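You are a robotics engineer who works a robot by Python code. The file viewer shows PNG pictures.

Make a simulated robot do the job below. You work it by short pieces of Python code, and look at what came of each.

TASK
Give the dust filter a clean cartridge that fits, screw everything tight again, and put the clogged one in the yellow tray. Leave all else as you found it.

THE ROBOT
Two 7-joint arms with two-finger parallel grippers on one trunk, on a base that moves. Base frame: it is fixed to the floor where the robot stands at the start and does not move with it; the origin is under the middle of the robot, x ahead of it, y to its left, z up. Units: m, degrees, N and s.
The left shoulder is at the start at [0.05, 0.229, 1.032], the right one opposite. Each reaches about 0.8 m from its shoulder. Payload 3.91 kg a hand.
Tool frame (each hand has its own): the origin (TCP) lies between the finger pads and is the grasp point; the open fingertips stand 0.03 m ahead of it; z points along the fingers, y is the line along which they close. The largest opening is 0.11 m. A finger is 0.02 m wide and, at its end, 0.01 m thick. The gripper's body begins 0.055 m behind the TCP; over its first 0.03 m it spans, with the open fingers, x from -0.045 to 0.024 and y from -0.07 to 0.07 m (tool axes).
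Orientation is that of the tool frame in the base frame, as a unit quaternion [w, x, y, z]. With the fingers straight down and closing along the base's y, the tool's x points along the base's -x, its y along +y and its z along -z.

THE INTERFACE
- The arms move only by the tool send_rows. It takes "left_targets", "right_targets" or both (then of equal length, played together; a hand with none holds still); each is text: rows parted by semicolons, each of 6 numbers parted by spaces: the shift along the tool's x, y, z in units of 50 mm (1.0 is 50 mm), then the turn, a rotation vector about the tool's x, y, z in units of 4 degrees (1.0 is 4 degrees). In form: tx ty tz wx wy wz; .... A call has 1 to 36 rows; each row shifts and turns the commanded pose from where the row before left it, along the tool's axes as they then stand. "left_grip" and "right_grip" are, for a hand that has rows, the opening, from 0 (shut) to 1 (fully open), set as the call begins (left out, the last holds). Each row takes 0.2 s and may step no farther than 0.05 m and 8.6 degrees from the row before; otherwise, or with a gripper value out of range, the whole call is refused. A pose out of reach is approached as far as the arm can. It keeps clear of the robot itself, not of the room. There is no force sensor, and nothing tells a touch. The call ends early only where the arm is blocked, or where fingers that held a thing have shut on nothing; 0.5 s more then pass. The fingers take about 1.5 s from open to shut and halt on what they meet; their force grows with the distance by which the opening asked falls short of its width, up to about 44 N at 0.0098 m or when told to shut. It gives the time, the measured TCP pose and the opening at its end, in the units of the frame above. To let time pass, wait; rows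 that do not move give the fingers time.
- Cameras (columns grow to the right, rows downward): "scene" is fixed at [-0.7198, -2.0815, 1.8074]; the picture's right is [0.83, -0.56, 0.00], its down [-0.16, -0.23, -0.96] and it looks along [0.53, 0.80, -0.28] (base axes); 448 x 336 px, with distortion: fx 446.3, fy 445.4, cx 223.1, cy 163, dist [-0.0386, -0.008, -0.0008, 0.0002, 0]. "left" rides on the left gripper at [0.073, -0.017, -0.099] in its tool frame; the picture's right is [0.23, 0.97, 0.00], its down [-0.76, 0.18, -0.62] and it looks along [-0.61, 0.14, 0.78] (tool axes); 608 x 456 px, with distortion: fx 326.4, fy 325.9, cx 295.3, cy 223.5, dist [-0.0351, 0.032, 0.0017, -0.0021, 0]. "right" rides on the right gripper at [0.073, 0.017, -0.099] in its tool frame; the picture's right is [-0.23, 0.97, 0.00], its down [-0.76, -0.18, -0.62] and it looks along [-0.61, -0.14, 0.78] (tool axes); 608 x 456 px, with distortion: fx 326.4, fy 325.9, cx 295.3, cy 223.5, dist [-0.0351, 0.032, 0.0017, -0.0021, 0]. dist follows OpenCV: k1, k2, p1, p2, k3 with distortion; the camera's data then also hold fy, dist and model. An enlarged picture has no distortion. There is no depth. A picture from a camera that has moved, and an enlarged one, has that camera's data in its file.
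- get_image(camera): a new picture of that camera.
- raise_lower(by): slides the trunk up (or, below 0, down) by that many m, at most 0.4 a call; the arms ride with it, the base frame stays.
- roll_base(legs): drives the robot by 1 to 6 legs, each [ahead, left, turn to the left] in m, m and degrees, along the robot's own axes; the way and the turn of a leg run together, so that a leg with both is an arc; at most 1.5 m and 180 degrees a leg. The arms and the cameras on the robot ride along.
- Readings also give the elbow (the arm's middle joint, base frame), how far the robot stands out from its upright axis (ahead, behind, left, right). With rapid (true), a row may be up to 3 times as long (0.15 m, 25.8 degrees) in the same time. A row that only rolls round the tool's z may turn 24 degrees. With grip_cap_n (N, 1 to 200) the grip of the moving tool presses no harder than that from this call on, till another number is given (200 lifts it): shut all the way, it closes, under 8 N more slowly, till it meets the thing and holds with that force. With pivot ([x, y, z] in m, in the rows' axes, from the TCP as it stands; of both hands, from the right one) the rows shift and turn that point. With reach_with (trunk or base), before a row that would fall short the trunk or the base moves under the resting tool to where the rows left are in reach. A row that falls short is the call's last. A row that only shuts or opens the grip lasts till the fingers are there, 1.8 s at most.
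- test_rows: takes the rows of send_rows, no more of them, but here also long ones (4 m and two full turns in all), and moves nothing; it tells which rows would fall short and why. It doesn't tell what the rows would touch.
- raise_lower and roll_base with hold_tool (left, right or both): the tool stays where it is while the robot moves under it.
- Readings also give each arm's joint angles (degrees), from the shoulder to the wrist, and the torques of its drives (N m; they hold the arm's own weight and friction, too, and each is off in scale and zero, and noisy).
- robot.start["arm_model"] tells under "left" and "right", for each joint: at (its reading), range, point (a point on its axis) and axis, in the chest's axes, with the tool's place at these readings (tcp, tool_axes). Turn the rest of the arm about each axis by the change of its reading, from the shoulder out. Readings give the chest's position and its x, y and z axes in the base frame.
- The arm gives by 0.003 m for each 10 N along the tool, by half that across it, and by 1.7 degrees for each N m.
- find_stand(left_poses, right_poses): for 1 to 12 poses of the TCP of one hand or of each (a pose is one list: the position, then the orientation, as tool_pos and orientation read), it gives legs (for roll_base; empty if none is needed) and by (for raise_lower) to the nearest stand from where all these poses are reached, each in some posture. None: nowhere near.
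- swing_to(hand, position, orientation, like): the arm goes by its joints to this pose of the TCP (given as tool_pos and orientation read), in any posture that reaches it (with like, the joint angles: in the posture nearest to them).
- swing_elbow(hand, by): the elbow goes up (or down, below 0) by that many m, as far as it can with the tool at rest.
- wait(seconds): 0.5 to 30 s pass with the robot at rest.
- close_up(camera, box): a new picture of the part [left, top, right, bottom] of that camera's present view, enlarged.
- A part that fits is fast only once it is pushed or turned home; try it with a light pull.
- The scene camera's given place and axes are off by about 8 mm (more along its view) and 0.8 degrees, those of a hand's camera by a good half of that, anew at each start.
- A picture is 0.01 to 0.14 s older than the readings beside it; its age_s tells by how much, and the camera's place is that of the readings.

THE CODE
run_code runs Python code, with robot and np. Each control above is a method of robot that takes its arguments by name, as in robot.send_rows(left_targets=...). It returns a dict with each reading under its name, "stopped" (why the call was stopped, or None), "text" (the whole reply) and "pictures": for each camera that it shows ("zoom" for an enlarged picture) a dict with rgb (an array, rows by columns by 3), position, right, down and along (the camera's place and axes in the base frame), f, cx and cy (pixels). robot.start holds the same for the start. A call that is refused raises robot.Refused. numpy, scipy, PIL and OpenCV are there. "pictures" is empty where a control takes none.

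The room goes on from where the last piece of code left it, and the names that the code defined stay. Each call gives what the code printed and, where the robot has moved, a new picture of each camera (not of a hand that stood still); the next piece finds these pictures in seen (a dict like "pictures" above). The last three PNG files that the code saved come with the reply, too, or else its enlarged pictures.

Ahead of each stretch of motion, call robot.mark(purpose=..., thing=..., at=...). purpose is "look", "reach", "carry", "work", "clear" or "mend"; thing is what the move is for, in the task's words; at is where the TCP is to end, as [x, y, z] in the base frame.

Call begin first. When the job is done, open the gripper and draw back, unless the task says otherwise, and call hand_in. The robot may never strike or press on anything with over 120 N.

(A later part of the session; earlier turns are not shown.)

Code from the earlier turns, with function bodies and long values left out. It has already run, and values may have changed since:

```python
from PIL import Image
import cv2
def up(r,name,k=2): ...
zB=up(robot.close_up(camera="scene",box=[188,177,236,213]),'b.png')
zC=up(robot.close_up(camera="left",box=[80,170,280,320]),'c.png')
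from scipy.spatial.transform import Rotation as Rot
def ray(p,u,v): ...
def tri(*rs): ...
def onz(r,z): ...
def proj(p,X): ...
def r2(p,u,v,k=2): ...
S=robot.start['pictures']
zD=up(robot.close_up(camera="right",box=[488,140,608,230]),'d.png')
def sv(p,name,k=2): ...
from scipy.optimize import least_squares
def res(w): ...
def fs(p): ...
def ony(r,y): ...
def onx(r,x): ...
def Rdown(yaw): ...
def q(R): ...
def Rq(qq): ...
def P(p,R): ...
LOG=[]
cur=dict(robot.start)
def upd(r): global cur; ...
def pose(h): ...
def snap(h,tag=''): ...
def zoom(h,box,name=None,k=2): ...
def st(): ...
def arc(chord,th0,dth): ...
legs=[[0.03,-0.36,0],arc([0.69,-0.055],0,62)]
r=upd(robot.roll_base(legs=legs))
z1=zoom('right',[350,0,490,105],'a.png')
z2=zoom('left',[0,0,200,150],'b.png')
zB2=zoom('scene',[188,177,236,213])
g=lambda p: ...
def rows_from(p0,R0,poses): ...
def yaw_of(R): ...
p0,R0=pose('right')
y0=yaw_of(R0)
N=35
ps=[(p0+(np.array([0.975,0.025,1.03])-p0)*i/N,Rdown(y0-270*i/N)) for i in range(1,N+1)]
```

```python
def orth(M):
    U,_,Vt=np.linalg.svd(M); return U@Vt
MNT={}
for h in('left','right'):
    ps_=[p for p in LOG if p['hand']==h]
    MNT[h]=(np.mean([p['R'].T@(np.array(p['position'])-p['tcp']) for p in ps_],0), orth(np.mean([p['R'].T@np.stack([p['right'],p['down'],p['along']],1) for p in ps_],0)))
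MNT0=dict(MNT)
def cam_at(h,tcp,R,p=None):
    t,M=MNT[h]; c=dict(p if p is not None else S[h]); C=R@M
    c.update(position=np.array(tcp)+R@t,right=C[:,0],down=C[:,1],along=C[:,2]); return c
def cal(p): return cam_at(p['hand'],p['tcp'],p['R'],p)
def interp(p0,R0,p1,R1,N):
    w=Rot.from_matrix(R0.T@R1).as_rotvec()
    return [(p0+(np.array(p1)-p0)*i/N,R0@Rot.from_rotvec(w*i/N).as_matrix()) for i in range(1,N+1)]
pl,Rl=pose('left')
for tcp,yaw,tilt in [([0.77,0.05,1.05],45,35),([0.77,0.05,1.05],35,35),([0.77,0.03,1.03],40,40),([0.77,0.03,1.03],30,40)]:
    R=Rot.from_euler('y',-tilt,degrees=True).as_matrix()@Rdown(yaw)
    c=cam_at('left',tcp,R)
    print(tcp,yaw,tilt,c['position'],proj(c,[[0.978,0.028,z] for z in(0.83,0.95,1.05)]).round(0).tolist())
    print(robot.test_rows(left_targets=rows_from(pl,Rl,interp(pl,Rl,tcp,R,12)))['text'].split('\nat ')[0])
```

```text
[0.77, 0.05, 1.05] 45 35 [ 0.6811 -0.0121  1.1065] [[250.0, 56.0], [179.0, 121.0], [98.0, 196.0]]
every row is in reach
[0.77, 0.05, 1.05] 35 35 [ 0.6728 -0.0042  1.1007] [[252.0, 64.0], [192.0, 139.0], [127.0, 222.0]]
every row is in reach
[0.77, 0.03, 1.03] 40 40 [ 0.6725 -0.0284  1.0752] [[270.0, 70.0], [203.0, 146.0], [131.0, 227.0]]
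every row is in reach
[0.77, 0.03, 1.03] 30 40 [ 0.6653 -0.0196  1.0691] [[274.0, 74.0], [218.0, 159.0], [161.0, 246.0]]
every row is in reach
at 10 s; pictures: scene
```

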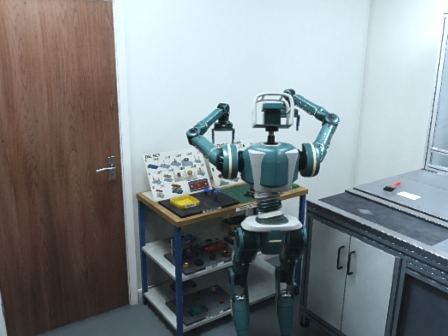

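```python
CMD={'left':pose('left'),'right':pose('right')}
def play(left=None,right=None,show=True,**kw):
    a={}
    if left is not None: a['left_targets']=rows_from(*CMD['left'],left)
    if right is not None: a['right_targets']=rows_from(*CMD['right'],right)
    r=upd(robot.send_rows(**a,**kw))
    for h,ps in(('left',left),('right',right)):
        if ps is None: continue
        CMD[h]=(np.array(ps[-1][0]),ps[-1][1]); p,R=pose(h)
        if show: print(h,'pos',p,'err mm',((p-CMD[h][0])*1000).round(1),'deg',np.degrees(Rot.from_matrix(R@CMD[h][1].T).as_rotvec()).round(2),'yaw %.1f'%yaw_of(R),'w',cur[h+'_width'],'\n   j',cur[h+'_joint angles'],'\n   tq',cur[h+'_joint torques'],'elbow',cur[h+'_elbow'])
    extra={k:v for k,v in r.items() if k not in robot.start}
    if r['stopped'] or extra: print('STOPPED',r['stopped'],extra)
    return r
def path(p0,y0,p1,y1,N): return [(np.array(p0)+(np.array(p1)-np.array(p0))*i/N,Rdown(y0+(y1-y0)*i/N)) for i in range(1,N+1)]
def tiles(h,tag):
    out=[snap(h,tag)]
    for x0 in (0,200,400):
        for y0_ in (0,140):
            p=zoom(h,[x0,y0_,x0+208,y0_+156]); p['tag']=tag; out.append(p)
    VIEWS[(h,tag)]=out; return out
VIEWS={}
tiles('left','stand');tiles('right','stand')
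RLW=Rot.from_euler('y',-40,degrees=True).as_matrix()@Rdown(30); PLW=np.array([0.77,0.03,1.03])
robot.mark(purpose="reach",thing="dust filter bowl",at=[0.978,0.028,0.945])
r=play(left=interp(*CMD['left'],PLW,RLW,17),right=path(CMD['right'][0],62.36,[1.01,-0.01,1.16],-78,17))
tiles('left','wait');tiles('right','a1')
z4=zoom('left',[150,20,350,170],'a.png')
c=proj(cal(VIEWS[('right','a1')][0]),[0.978,0.028,0.9])[0]; print(c)
z5=zoom('right',[c[0]-110,max(0,c[1]-82),c[0]+110,max(0,c[1]-82)+165],'b.png')
```

```text
left pos [0.7694 0.0315 1.0297] err mm [-0.6  1.5 -0.3] deg [0.2  0.23 0.15] yaw 37.0 w 0.1101 
   j [72.7, 67.9, -71.3, 125.2, -89.0, 56.3, -157.6] 
   tq [9.04, 1.86, 8.38, 0.18, 0.08, -0.85, 0.05] elbow [0.3537, -0.0245, 1.1488]
right pos [ 1.0112 -0.0102  1.1597] err mm [ 1.2 -0.2 -0.3] deg [ 0.2  -0.31 -0.39] yaw -78.4 w 0.1103 
   j [129.5, 14.0, -119.7, 76.8, -48.8, 84.2, 11.0] 
   tq [10.43, 1.01, 4.46, -4.09, -0.06, -0.09, 0.05] elbow [1.1103, -0.2947, 1.3669]
STOPPED None {"left joints allow a turn about the tool's z of": [10.0, -330.0], "right joints allow a turn about the tool's z of": [170.0, -190.0]}
[254.9542  20.3201]
at 14 s; pictures: scene, right, left, a.png, b.png
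```

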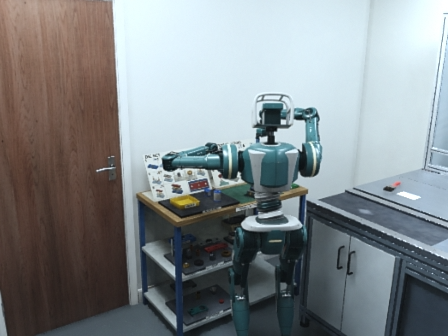

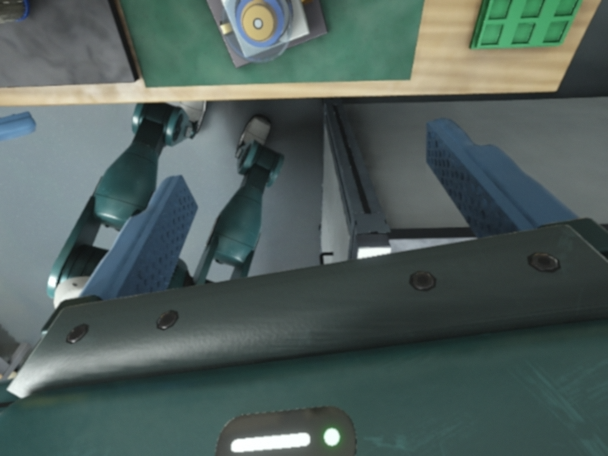

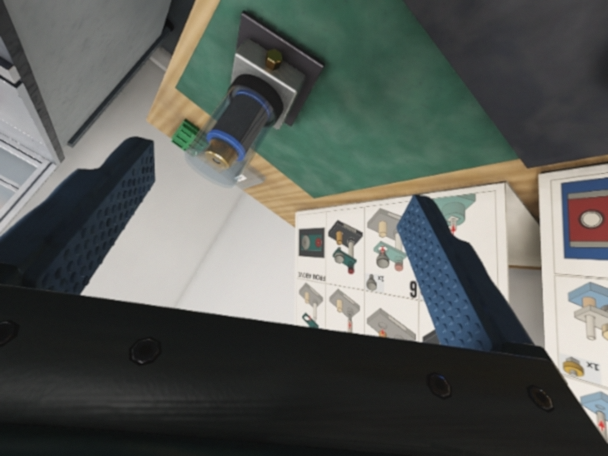

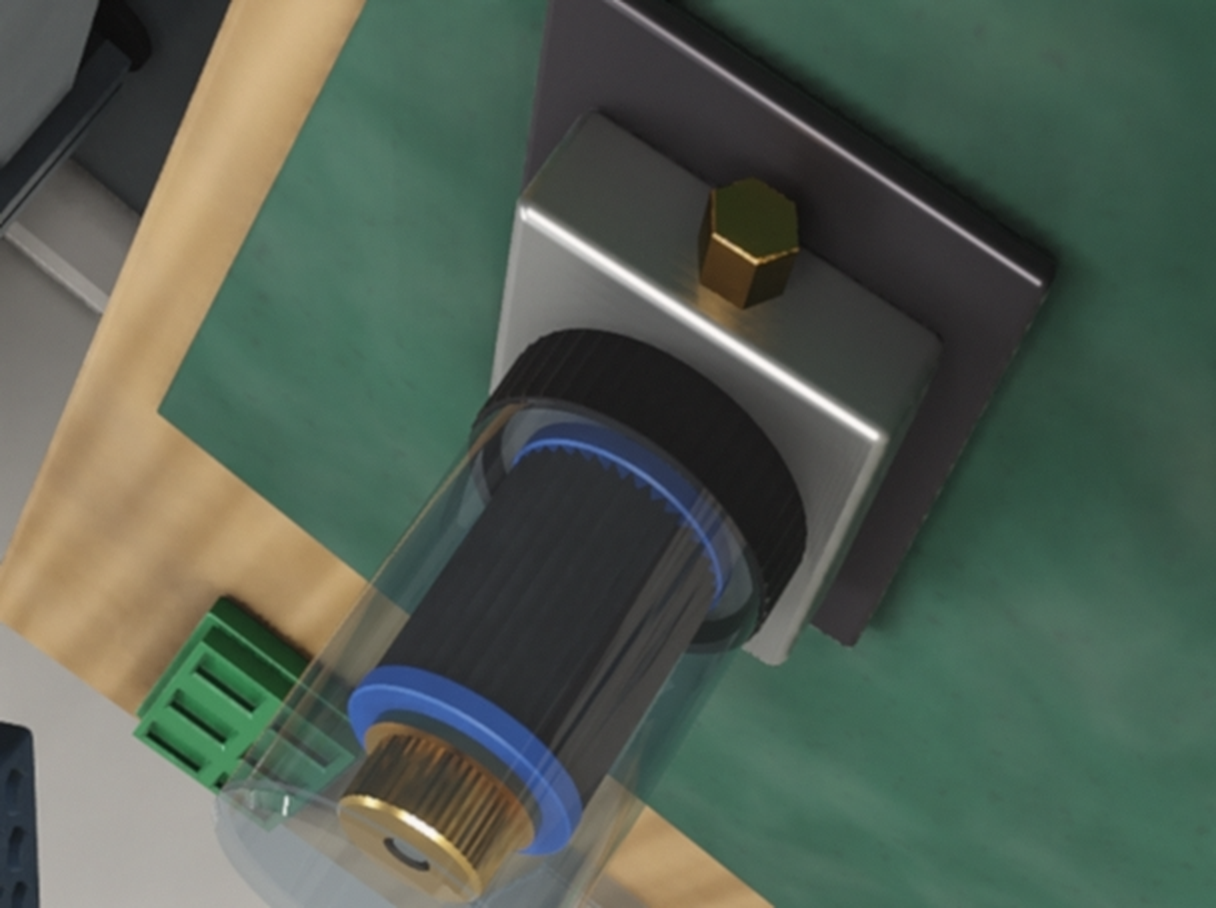

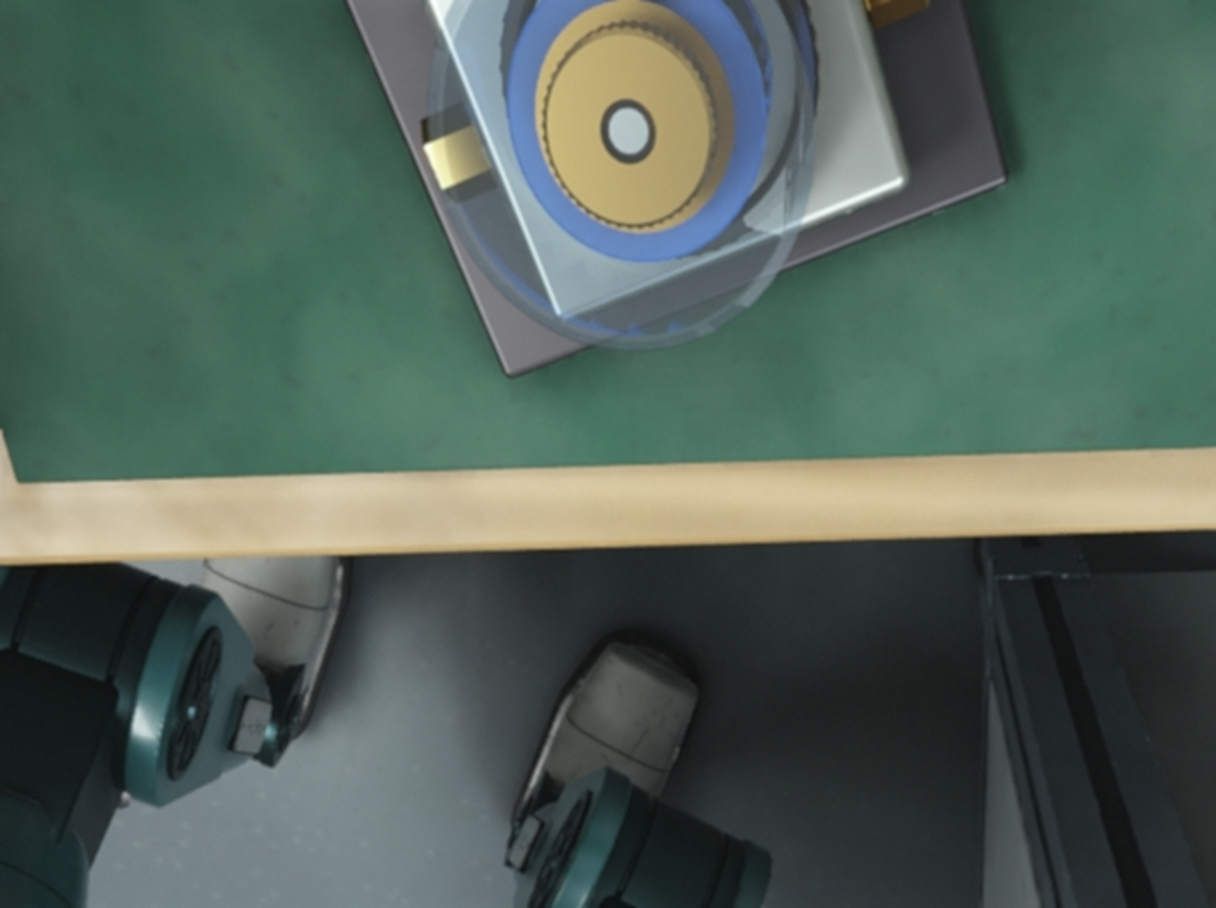

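```python
refL0=zoom('left',[170,0,370,150]); refL1=zoom('left',[170,110,272,186]); refL2=zoom('left',[200,50,302,126])
r=play(right=path(CMD['right'][0],-78,[0.978,0.028,1.02],-222,17),right_grip=0.8)
tiles('right','a2')
def zat(h,X,half,name=None):
    c=proj(cam_at(h,*pose(h)),X)[0]; hv=half*0.75
    x0=int(np.clip(c[0]-half,0,608-2*half)); y0=int(np.clip(c[1]-hv,0,456-2*hv))
    return zoom(h,[x0,y0,x0+2*half,y0+2*hv],name)
z6=zat('right',[0.978,0.028,0.92],130,'a.png')
z7=zat('left',[0.978,0.028,0.99],100,'b.png')
```

```text
right pos [0.9779 0.0267 1.0206] err mm [-0.1 -1.3  0.6] deg [-0.25 -0.02 -0.31] yaw 137.7 w 0.0878 
   j [119.9, 2.0, -132.6, 74.1, -45.4, 65.7, 154.7] 
   tq [10.91, 1.23, 3.2, -4.2, -0.07, -0.08, 0.04] elbow [1.0691, -0.2332, 1.3213]
STOPPED None {"right joints allow a turn about the tool's z of": [20.0, -330.0]}
at 18 s; pictures: scene, right, a.png, b.png
```

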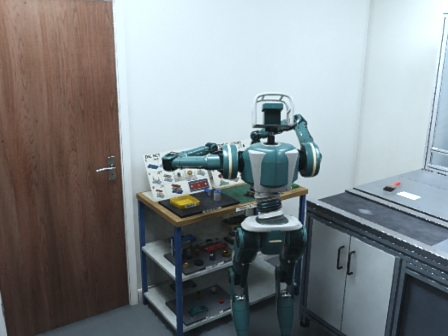

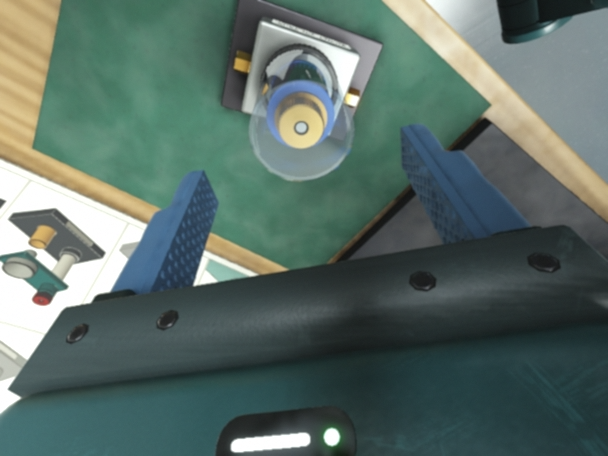

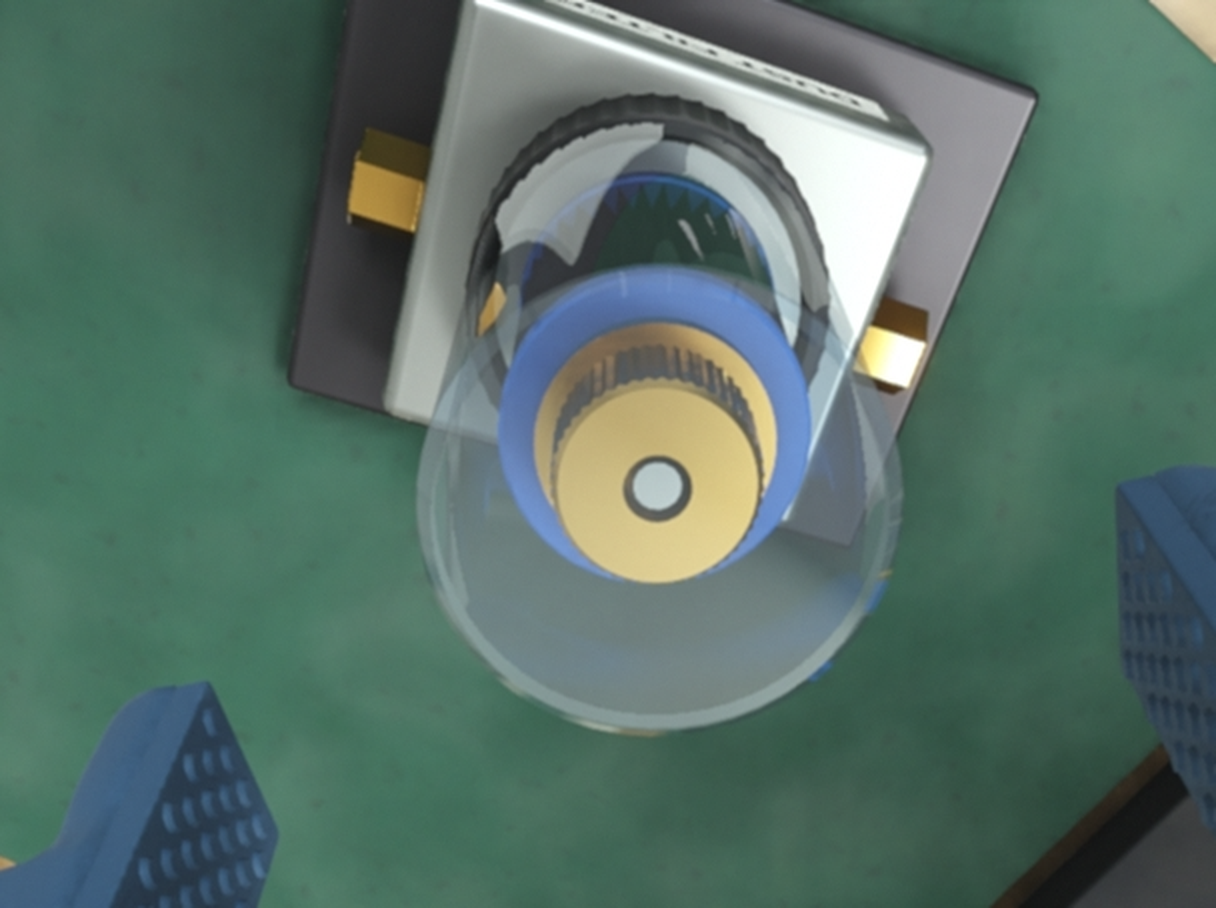

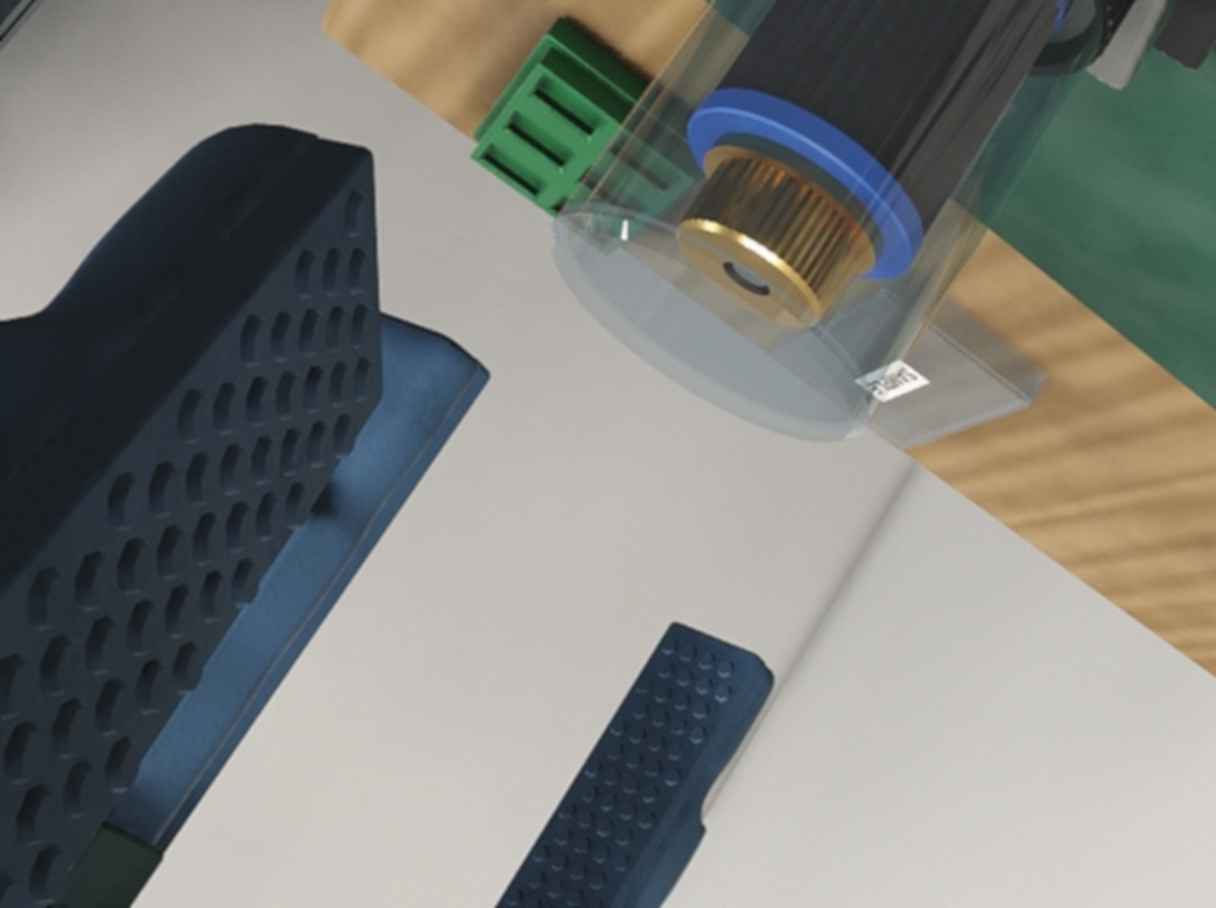

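```python
def crop_sheet(items,name,half=30,k=4,cols=5):
    ims=[];meta=[]
    for lab,p,(u,v) in items:
        u0,v0=int(round(u))-half,int(round(v))-half
        im=Image.fromarray(p['rgb']).crop((u0,v0,u0+2*half,v0+2*half)).resize((2*half*k,2*half*k),Image.BICUBIC)
        a=np.array(im); cv2.putText(a,lab,(2,12),0,0.45,(255,0,255),1)
        cx,cy=int((u-u0+0.5)*k),int((v-v0+0.5)*k); cv2.drawMarker(a,(cx,cy),(255,0,0),cv2.MARKER_CROSS,10,1)
        ims.append(a)
    while len(ims)%cols: ims.append(np.zeros_like(ims[0]))
    Image.fromarray(np.vstack([np.hstack(ims[i:i+cols]) for i in range(0,len(ims),cols)])).save(name)
h2=lambda u,v:((u+.5)/2-.5,(v+.5)/2-.5)
Ls=LOG[0];Rs_=LOG[1]
for z_,src in((zC,Ls),(zD,Rs_)): z_.update(tcp=src['tcp'],R=src['R'],hand=src['hand'])
V=lambda h,t:VIEWS[(h,t)][0]
OBS=[ # view, picture, point, uv
('Rstand',z1,'pFR',h2(166,630)),('Rstand',z1,'pBR',h2(508,874)),('Rstand',z1,'pBL',h2(974,300)),('Rstand',z1,'hole',h2(783.5,632)),
('Lstand',z2,'pBR',h2(702,380)),('Lstand',z2,'pBL',h2(1099,26)),('Lstand',z2,'hole',h2(371,43)),
('Lwait',z4,'pBL',h2(1041,284)),('Lwait',z4,'pBR',h2(851,645)),('Lwait',z4,'mFR',h2(160,411)),('Lwait',z4,'hole',h2(406,851)),
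('Ra1',z5,'pFL',h2(511,374)),('Ra1',z5,'pFR',h2(1003,179)),('Ra1',z5,'hole',h2(628,131)),('Ra1',z5,'mFL',h2(19,482)),
('Ra2',z6,'pFL',h2(1035,95)),('Ra2',z6,'pBR',h2(291,385)),('Ra2',z6,'pBL',h2(850,545)),('Ra2',z6,'hole',h2(657,488)),
('Rstand',V('right','stand'),'mFR',(294,88)),('Rstand',V('right','stand'),'mBR',(384,196)),
('Ra1',V('right','a1'),'mFR',(410,79)),('Ra2',V('right','a2'),'mBR',(32,147)),('Ra2',V('right','a2'),'mFL',(491.5,104.5)),
('Lwait',V('left','wait'),'mBR',(314,197)),
('Lstart',zC,'short',h2(889,497)),('Rstart',zD,'short',h2(997,584)),('Lstand',V('left','stand'),'short',(378.5,56.5)),
('Lstart',Ls,'tray',h2(185,212)),('Rstart',Rs_,'tray',h2(1009,247))]
crop_sheet([(a+' '+c,p,uv) for a,p,c,uv in OBS],'a.png',half=16,k=6,cols=6)
f1=zoom('right',[150,140,250,215],'b.png');f2=zoom('right',[365,105,465,180],'c.png')
```

```text
at 18 s; pictures: a.png, b.png, c.png
```

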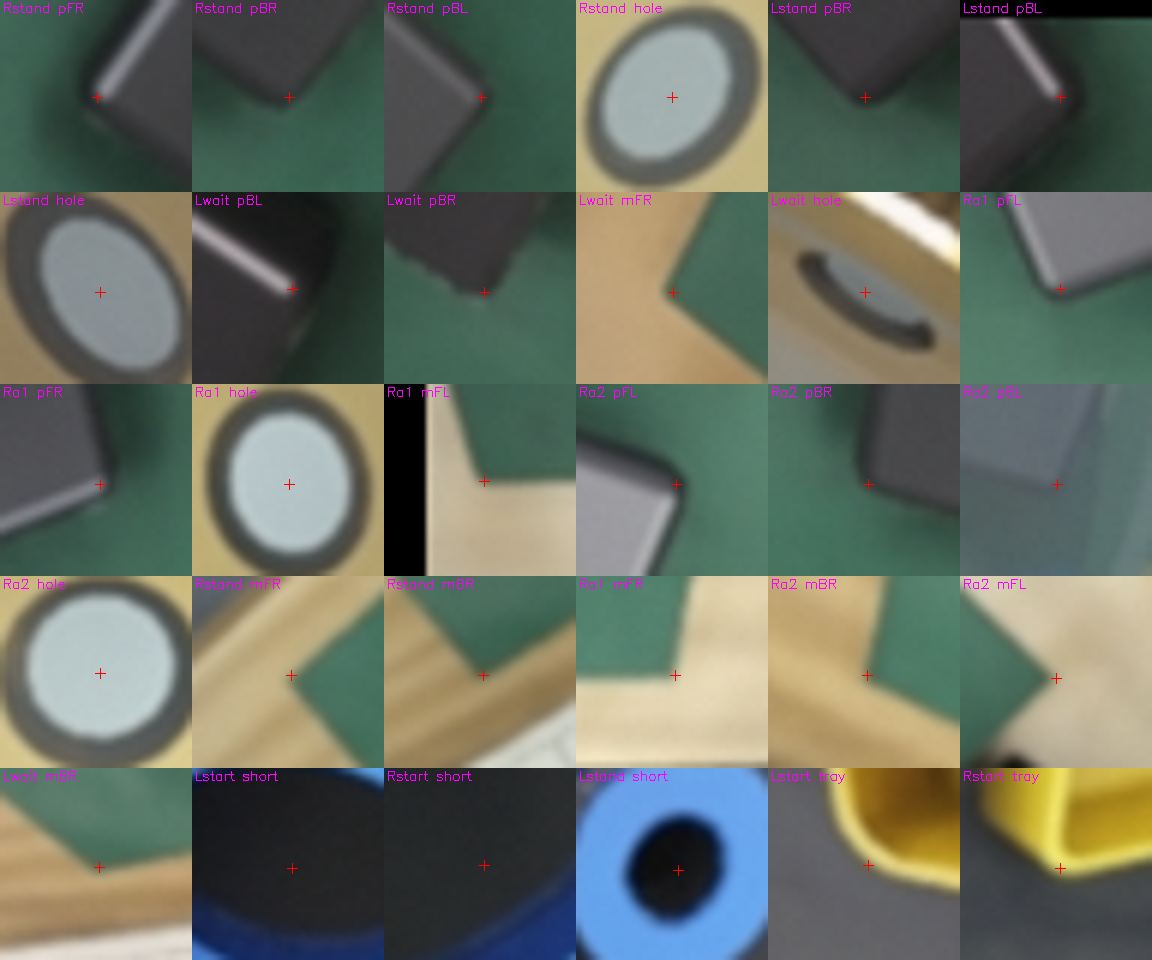

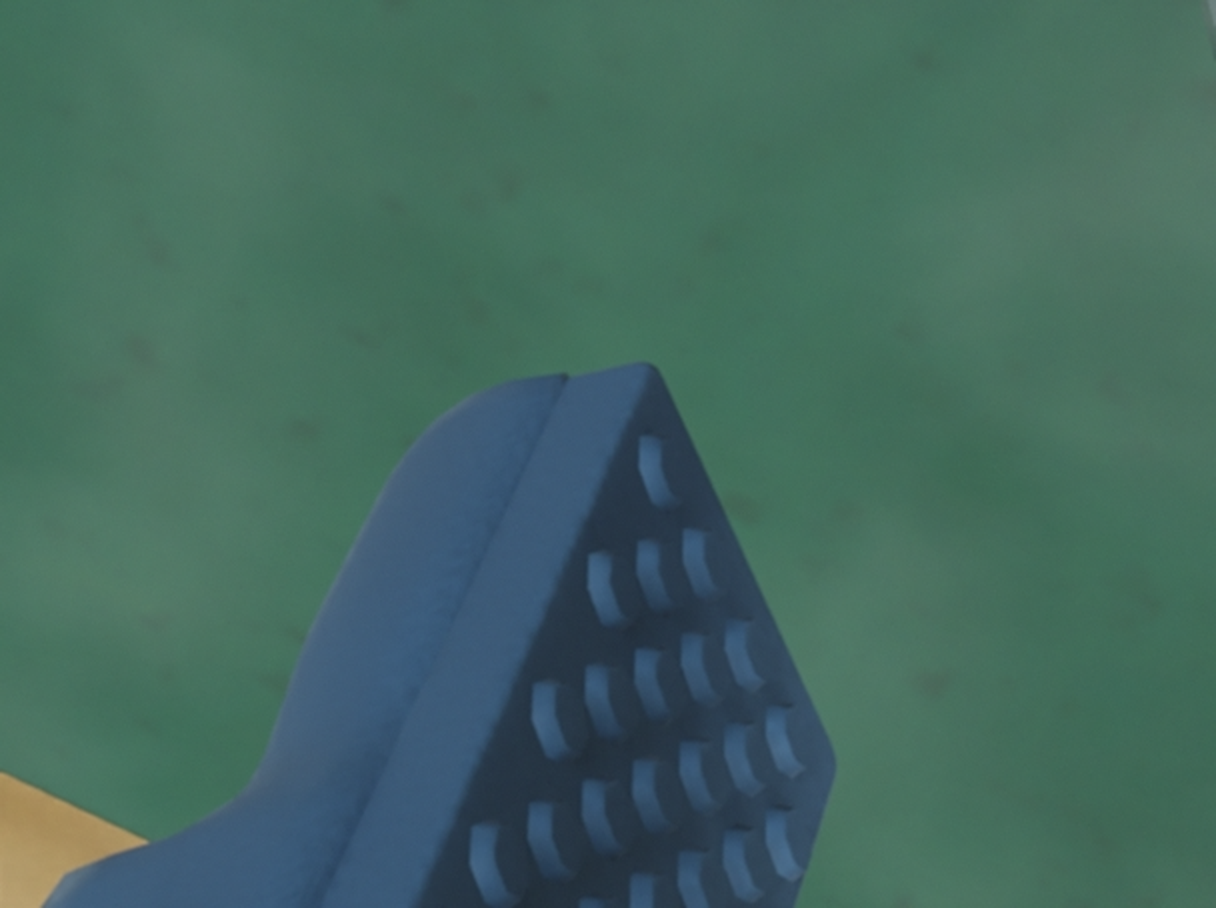

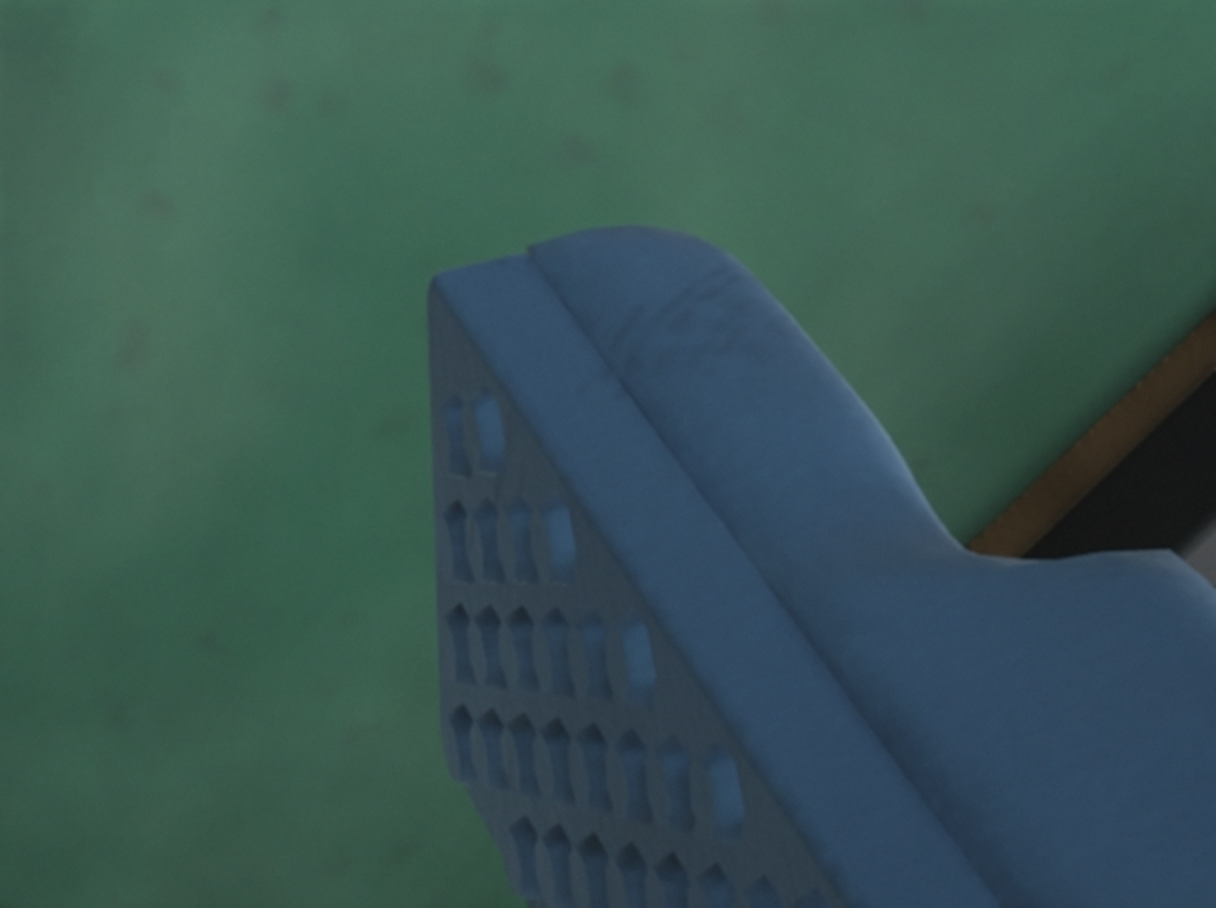

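```python
f3=zoom('left',[100,120,200,195],'b.png');f4=zoom('left',[360,180,460,255],'c.png')
```

```text
at 18 s; pictures: b.png, c.png
```

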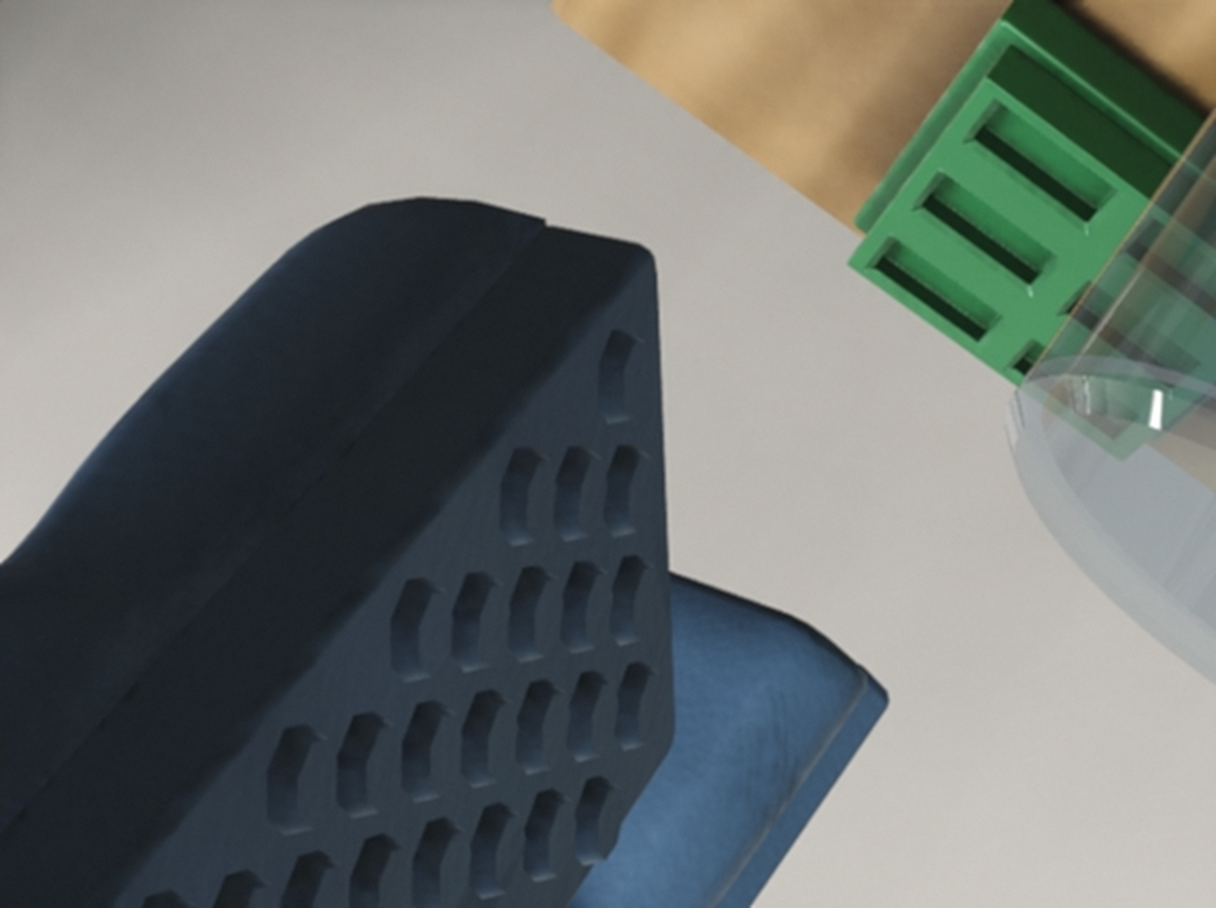

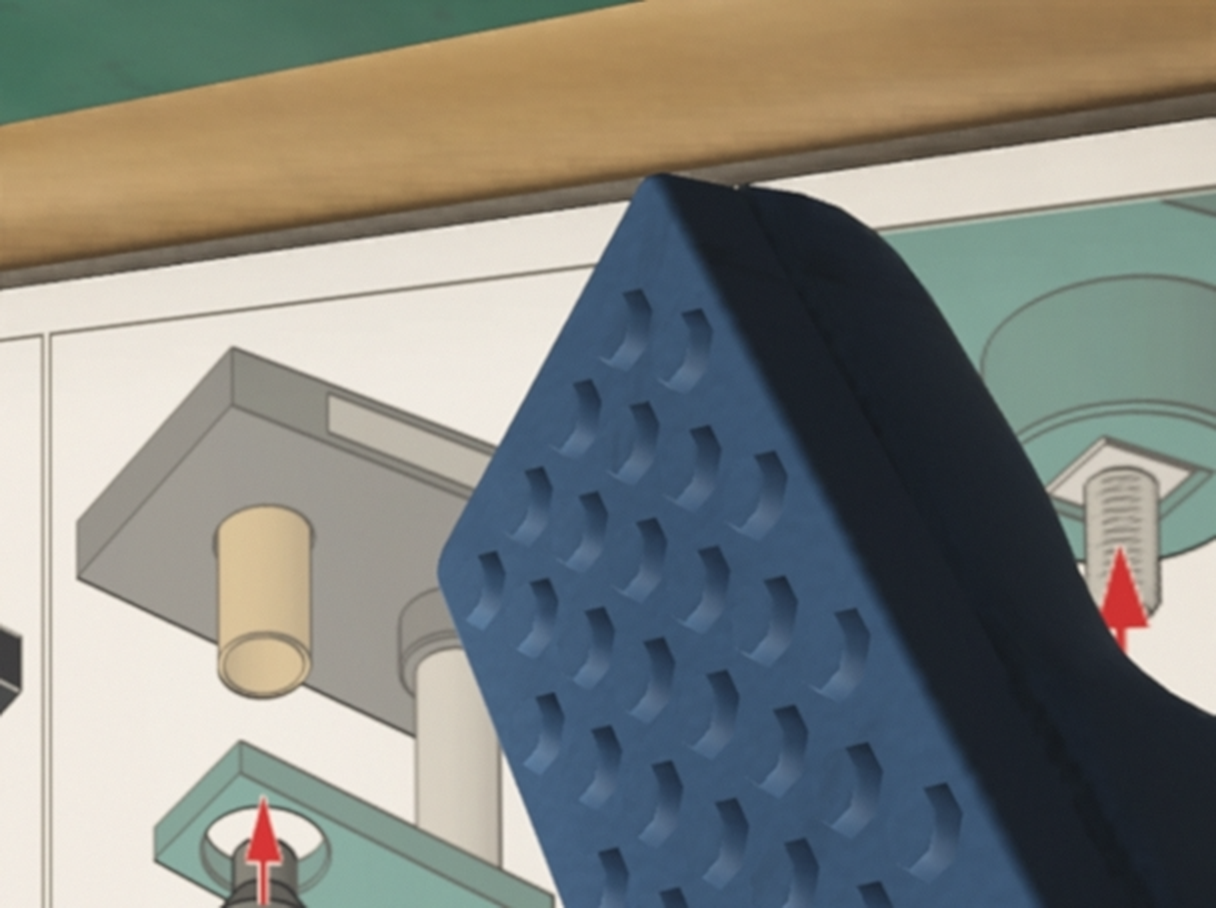

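```python
OBS[27]=('Lstand',V('left','stand'),'short',(378.3,56.5))
wr=0.0879;wl=0.1101
FO=[(f1,(1,-wr/2),h2(652,359)),(f1,(-1,-wr/2),h2(839,762)),(f2,(1,wr/2),h2(428,276)),(f2,(-1,wr/2),h2(442,745)),
    (f3,(1,-wl/2),h2(655,247)),(f3,(-1,-wl/2),h2(676,742)),(f4,(1,wl/2),h2(650,171)),(f4,(-1,wl/2),h2(435,570))]
# right fingertips as the left camera sees them: (viewL, picture, viewR, toolpoint sign, uv)
XO=[]
def BA(OBS,FO,verbose=True,sp=0.0005,sr=0.1):
    views=sorted({o[0] for o in OBS}); pts=sorted({o[2] for o in OBS})
    X0=[tri(*[ray(cal(o[1]),*o[3]) for o in OBS if o[2]==n])[0] for n in pts]
    def unpack(x):
        m={h:(MNT0[h][0]+x[6*i:6*i+3],Rot.from_rotvec(x[6*i+3:6*i+6]).as_matrix()@MNT0[h][1]) for i,h in enumerate(('left','right'))}
        dv=x[14:14+6*len(views)].reshape(-1,6); X=x[14+6*len(views):].reshape(-1,3)
        return m,x[12],x[13],dv,X
    def pr(p,t,M,X):
        c=dict(p);c.update(position=t,right=M[:,0],down=M[:,1],along=M[:,2]);return proj(c,X)[0]
    def res(x):
        m,a,zt,dv,X=unpack(x);out=[]
        for vn,p,n,uv in OBS:
            d=dv[views.index(vn)];R=Rot.from_rotvec(d[3:]).as_matrix()@p['R'];t,M=m[p['hand']]
            s=(0.5 if 'dist' in p else 1.0)*(3 if n=='tray' else 1)
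            out+=list((pr(p,p['tcp']+d[:3]+R@t,R@M,X[pts.index(n)])-uv)/s)
        for p,(sx,y),uv in FO:
            t,M=m[p['hand']]; out+=list((pr(p,t,M,[sx*a,y,zt])-uv)/2.0)
        for i in range(2): out+=list(x[6*i:6*i+3]/0.004)+list(x[6*i+3:6*i+6]/np.radians(0.5))
        out+=[(a-0.01)/0.002,(zt-0.03)/0.0007]
        out+=list((dv[:,:3]/sp).ravel())+list((dv[:,3:]/np.radians(sr)).ravel())
        return np.array(out)
    x0=np.concatenate([np.zeros(12),[0.01,0.03],np.zeros(6*len(views)),np.ravel(X0)])
    s=least_squares(res,x0,x_scale=0.001); m,a,zt,dv,X=unpack(s.x)
    sd=np.sqrt(np.diag(np.linalg.inv(s.jac.T@s.jac)))
    if verbose:
        print('cost',s.cost,len(s.fun)-len(x0),'a,zt',a,zt)
        print('obs res',s.fun[:2*len(OBS)].round(1)); print('finger res',s.fun[2*len(OBS):2*len(OBS)+2*len(FO)].round(1))
        for i,h in enumerate(('left','right')): print(h,m[h][0],np.degrees(s.x[6*i+3:6*i+6]),sd[6*i:6*i+3])
        for v,d in zip(views,dv): print(v,(d[:3]*1000).round(2),np.degrees(d[3:]).round(2))
        for i,n in enumerate(pts): print(n,X[i],sd[14+6*len(views)+3*i:][:3])
    return m,dict(zip(pts,X)),dict(zip(views,dv))
m,PT,DV=BA(OBS,FO)
```

```text
cost 15.80931180326659 46 a,zt 0.009522231472085987 0.03015660843155859
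obs res [ 0.4 -0.5  0.3 -0.1  0.2 -0.  -0.5 -0.6  0.3  0.1 -0.1  0.3  0.1 -0.2
 -0.4 -0.5 -0.2 -0.   0.3 -0.2 -0.5  0.2 -0.5  0.3  0.8 -0.1 -0.7 -0.4
  0.2 -0.4 -0.4 -0.1 -0.3 -0.3 -0.3  0.4 -0.7  0.1 -0.1  1.6 -0.8  0.7
 -0.7  0.9  0.6 -0.1  0.4  0.  -0.1  0.6  0.2 -0.   0.   0.1 -0.  -0.3
  0.1 -0.3  0.1  0.4]
finger res [ 0.5 -0.1  0.1  0.1 -0.  -0.2  0.2  0.5  0.2  0.2 -0.  -0.2 -0.   0.2
  0.1 -0.1]
left [ 0.0733 -0.0124 -0.0901] [0.3651 0.5781 0.1724] [0.0003 0.0004 0.0007]
right [ 0.071   0.0125 -0.1011] [-0.2237  0.0164 -0.0276] [0.0003 0.0002 0.0007]
Lstand [-0.16 -0.02 -0.12] [0.02 0.04 0.01]
Lstart [-0.08  0.12 -0.06] [0.02 0.01 0.01]
Lwait [ 0.17 -0.69  0.2 ] [-0.05 -0.05 -0.08]
Ra1 [-0.51  0.2   0.02] [ 0.01  0.06 -0.06]
Ra2 [ 0.65  0.58 -0.1 ] [ 0.01 -0.    0.02]
Rstand [-0.17 -0.22 -0.03] [-0.03  0.03  0.06]
Rstart [0.09 0.02 0.09] [ 0.02 -0.03 -0.01]
hole [0.9786 0.027  0.9435] [0.0004 0.0004 0.0008]
mBR [1.1566 0.2328 0.8195] [0.0012 0.0015 0.0019]
mFL [ 0.8161 -0.0535  0.8211] [0.0019 0.0008 0.0033]
mFR [ 1.1566 -0.0537  0.8205] [0.0008 0.0007 0.0016]
pBL [0.9097 0.0507 0.8282] [0.0005 0.0004 0.001 ]
pBR [1.0205 0.0865 0.8283] [0.0005 0.0006 0.0012]
pFL [ 0.9372 -0.0316  0.8302] [0.0009 0.0005 0.0032]
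pFR [1.0474 0.0034 0.8287] [0.0005 0.0005 0.0019]
short [0.7021 0.1535 0.8691] [0.0007 0.0006 0.0013]
tray [0.5674 0.0296 0.8638] [0.0013 0.0011 0.0022]
at 18 s; pictures: none, as the robot has not moved
```

```python
MNT.update(m); AX=np.array([0.9786,0.0270])
def corr(p,d):
    return cam_at(p['hand'],p['tcp']+d[:3],Rot.from_rotvec(d[3:]).as_matrix()@p['R'],p)
def side(p,name,ctr=None,z0=0.81,z1=0.98,hw=0.06,s=6000,d=None,circles=()):
    """upright view: picture warped on the vertical plane through ctr that faces the camera"""
    ctr=AX if ctr is None else np.array(ctr)
    c=corr(p,d) if d is not None else cal(p)
    f=np.append(ctr-c['position'][:2],0);f/=np.linalg.norm(f);rt=np.cross(f,[0,0,1])
    W,H=int(2*hw*s),int((z1-z0)*s)
    U,Vv=np.meshgrid(np.arange(W),np.arange(H))
    X=np.append(ctr,0)+(U.ravel()[:,None]/s-hw)*rt+(z1-Vv.ravel()[:,None]/s)*np.array([0,0,1])
    uv=proj(c,X).astype(np.float32).reshape(H,W,2)
    a=cv2.remap(p['rgb'],uv[...,0],uv[...,1],cv2.INTER_CUBIC)
    for z in np.arange(np.ceil(z0*100),z1*100)/100:
        v=int(round((z1-z)*s)); cv2.line(a,(0,v),(14,v),(255,0,0),1); cv2.putText(a,'%.2f'%z,(16,v+4),0,0.4,(255,0,0),1); cv2.line(a,(W//2-3,v),(W//2+3,v),(255,0,0),1)
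    for z,rad in circles:
        for t in np.linspace(0,2*np.pi,48,endpoint=False):
            Y=np.array([ctr[0]+rad*np.cos(t),ctr[1]+rad*np.sin(t),z]);o=c['position'];dd=Y-o
            Z=o+dd*((np.append(ctr,0)-o)@f)/(dd@f)
            cv2.circle(a,(int(round(((Z-np.append(ctr,0))@rt+hw)*s)),int(round((z1-Z[2])*s))),1,(255,255,0),-1)
    if name: Image.fromarray(a).save(name)
    return a
zl=zoom('left',[110,0,390,210])
side(zl,'a.png',d=DV['Lwait'],circles=[(0.9435,0.0128),(0.927,0.021),(0.958,0.029),(0.854,0.03),(0.869,0.03)]);
```

```text
at 18 s; pictures: a.png
```

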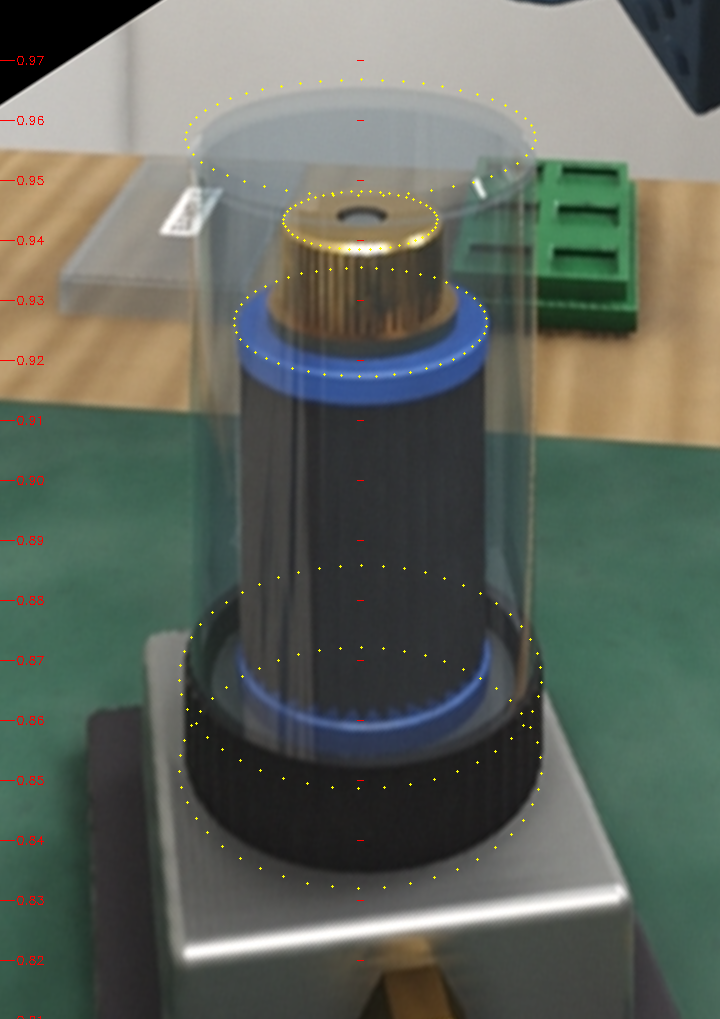

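```python
CR=np.array([0.978,0.0275])
robot.mark(purpose="reach",thing="dust filter bowl",at=[0.978,0.0275,0.936])
r=play(right=path(CMD['right'][0],-222,[*CR,0.936],-228,6))
zb0=zoom('left',[110,0,390,210]); zr0=zoom('right',[170,60,450,270],'c.png')
r=play(right=[CMD['right']],right_grip=0.0)
zb1=zoom('left',[110,0,390,210])
robot.mark(purpose="work",thing="dust filter bowl",at=[0.978,0.0275,0.936])
r=play(right=path(CMD['right'][0],-228,[*CR,0.9361],-210,4))
zb2=zoom('left',[110,0,390,210])
def sides(ps,name='a.png',**k): Image.fromarray(np.hstack([side(p,None,d=DV['Lwait'],**k) for p in ps])).save(name)
sides([zb0,zb1,zb2],z0=0.78,hw=0.06,s=4500)
```

```text
right pos [0.9781 0.0271 0.9356] err mm [ 0.1 -0.4 -0.4] deg [-0.09 -0.21  0.2 ] yaw 132.2 w 0.0878 
   j [112.1, -0.7, -137.7, 73.9, -48.5, 56.3, 161.8] 
   tq [11.8, 0.72, 3.01, -3.87, -0.05, -0.07, 0.09] elbow [1.067, -0.2143, 1.2817]
STOPPED None {"right joints allow a turn about the tool's z of": [10.0, -340.0]}
right pos [0.9778 0.0269 0.9356] err mm [-0.2 -0.6 -0.4] deg [-0.09 -0.21  0.1 ] yaw 132.1 w 0.0573 
   j [112.2, -0.7, -137.7, 74.0, -48.5, 56.3, 161.9] 
   tq [11.57, 0.8, 3.05, -4.16, -0.01, 0.07, 0.09] elbow [1.067, -0.2143, 1.2817]
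STOPPED None {"right joints allow a turn about the tool's z of": [10.0, -340.0]}
right pos [0.9779 0.027  0.9357] err mm [-0.1 -0.5 -0.4] deg [ 0.02 -0.36 -0.38] yaw 149.6 w 0.0573 
   j [109.4, 2.0, -132.5, 74.0, -55.3, 59.3, 147.4] 
   tq [11.35, 0.78, 4.23, -3.54, -0.08, 0.0, -0.14] elbow [1.0814, -0.2153, 1.2708]
STOPPED None {"right joints allow a turn about the tool's z of": [30.0, -320.0]}
at 22 s; pictures: scene, right, c.png, a.png
```

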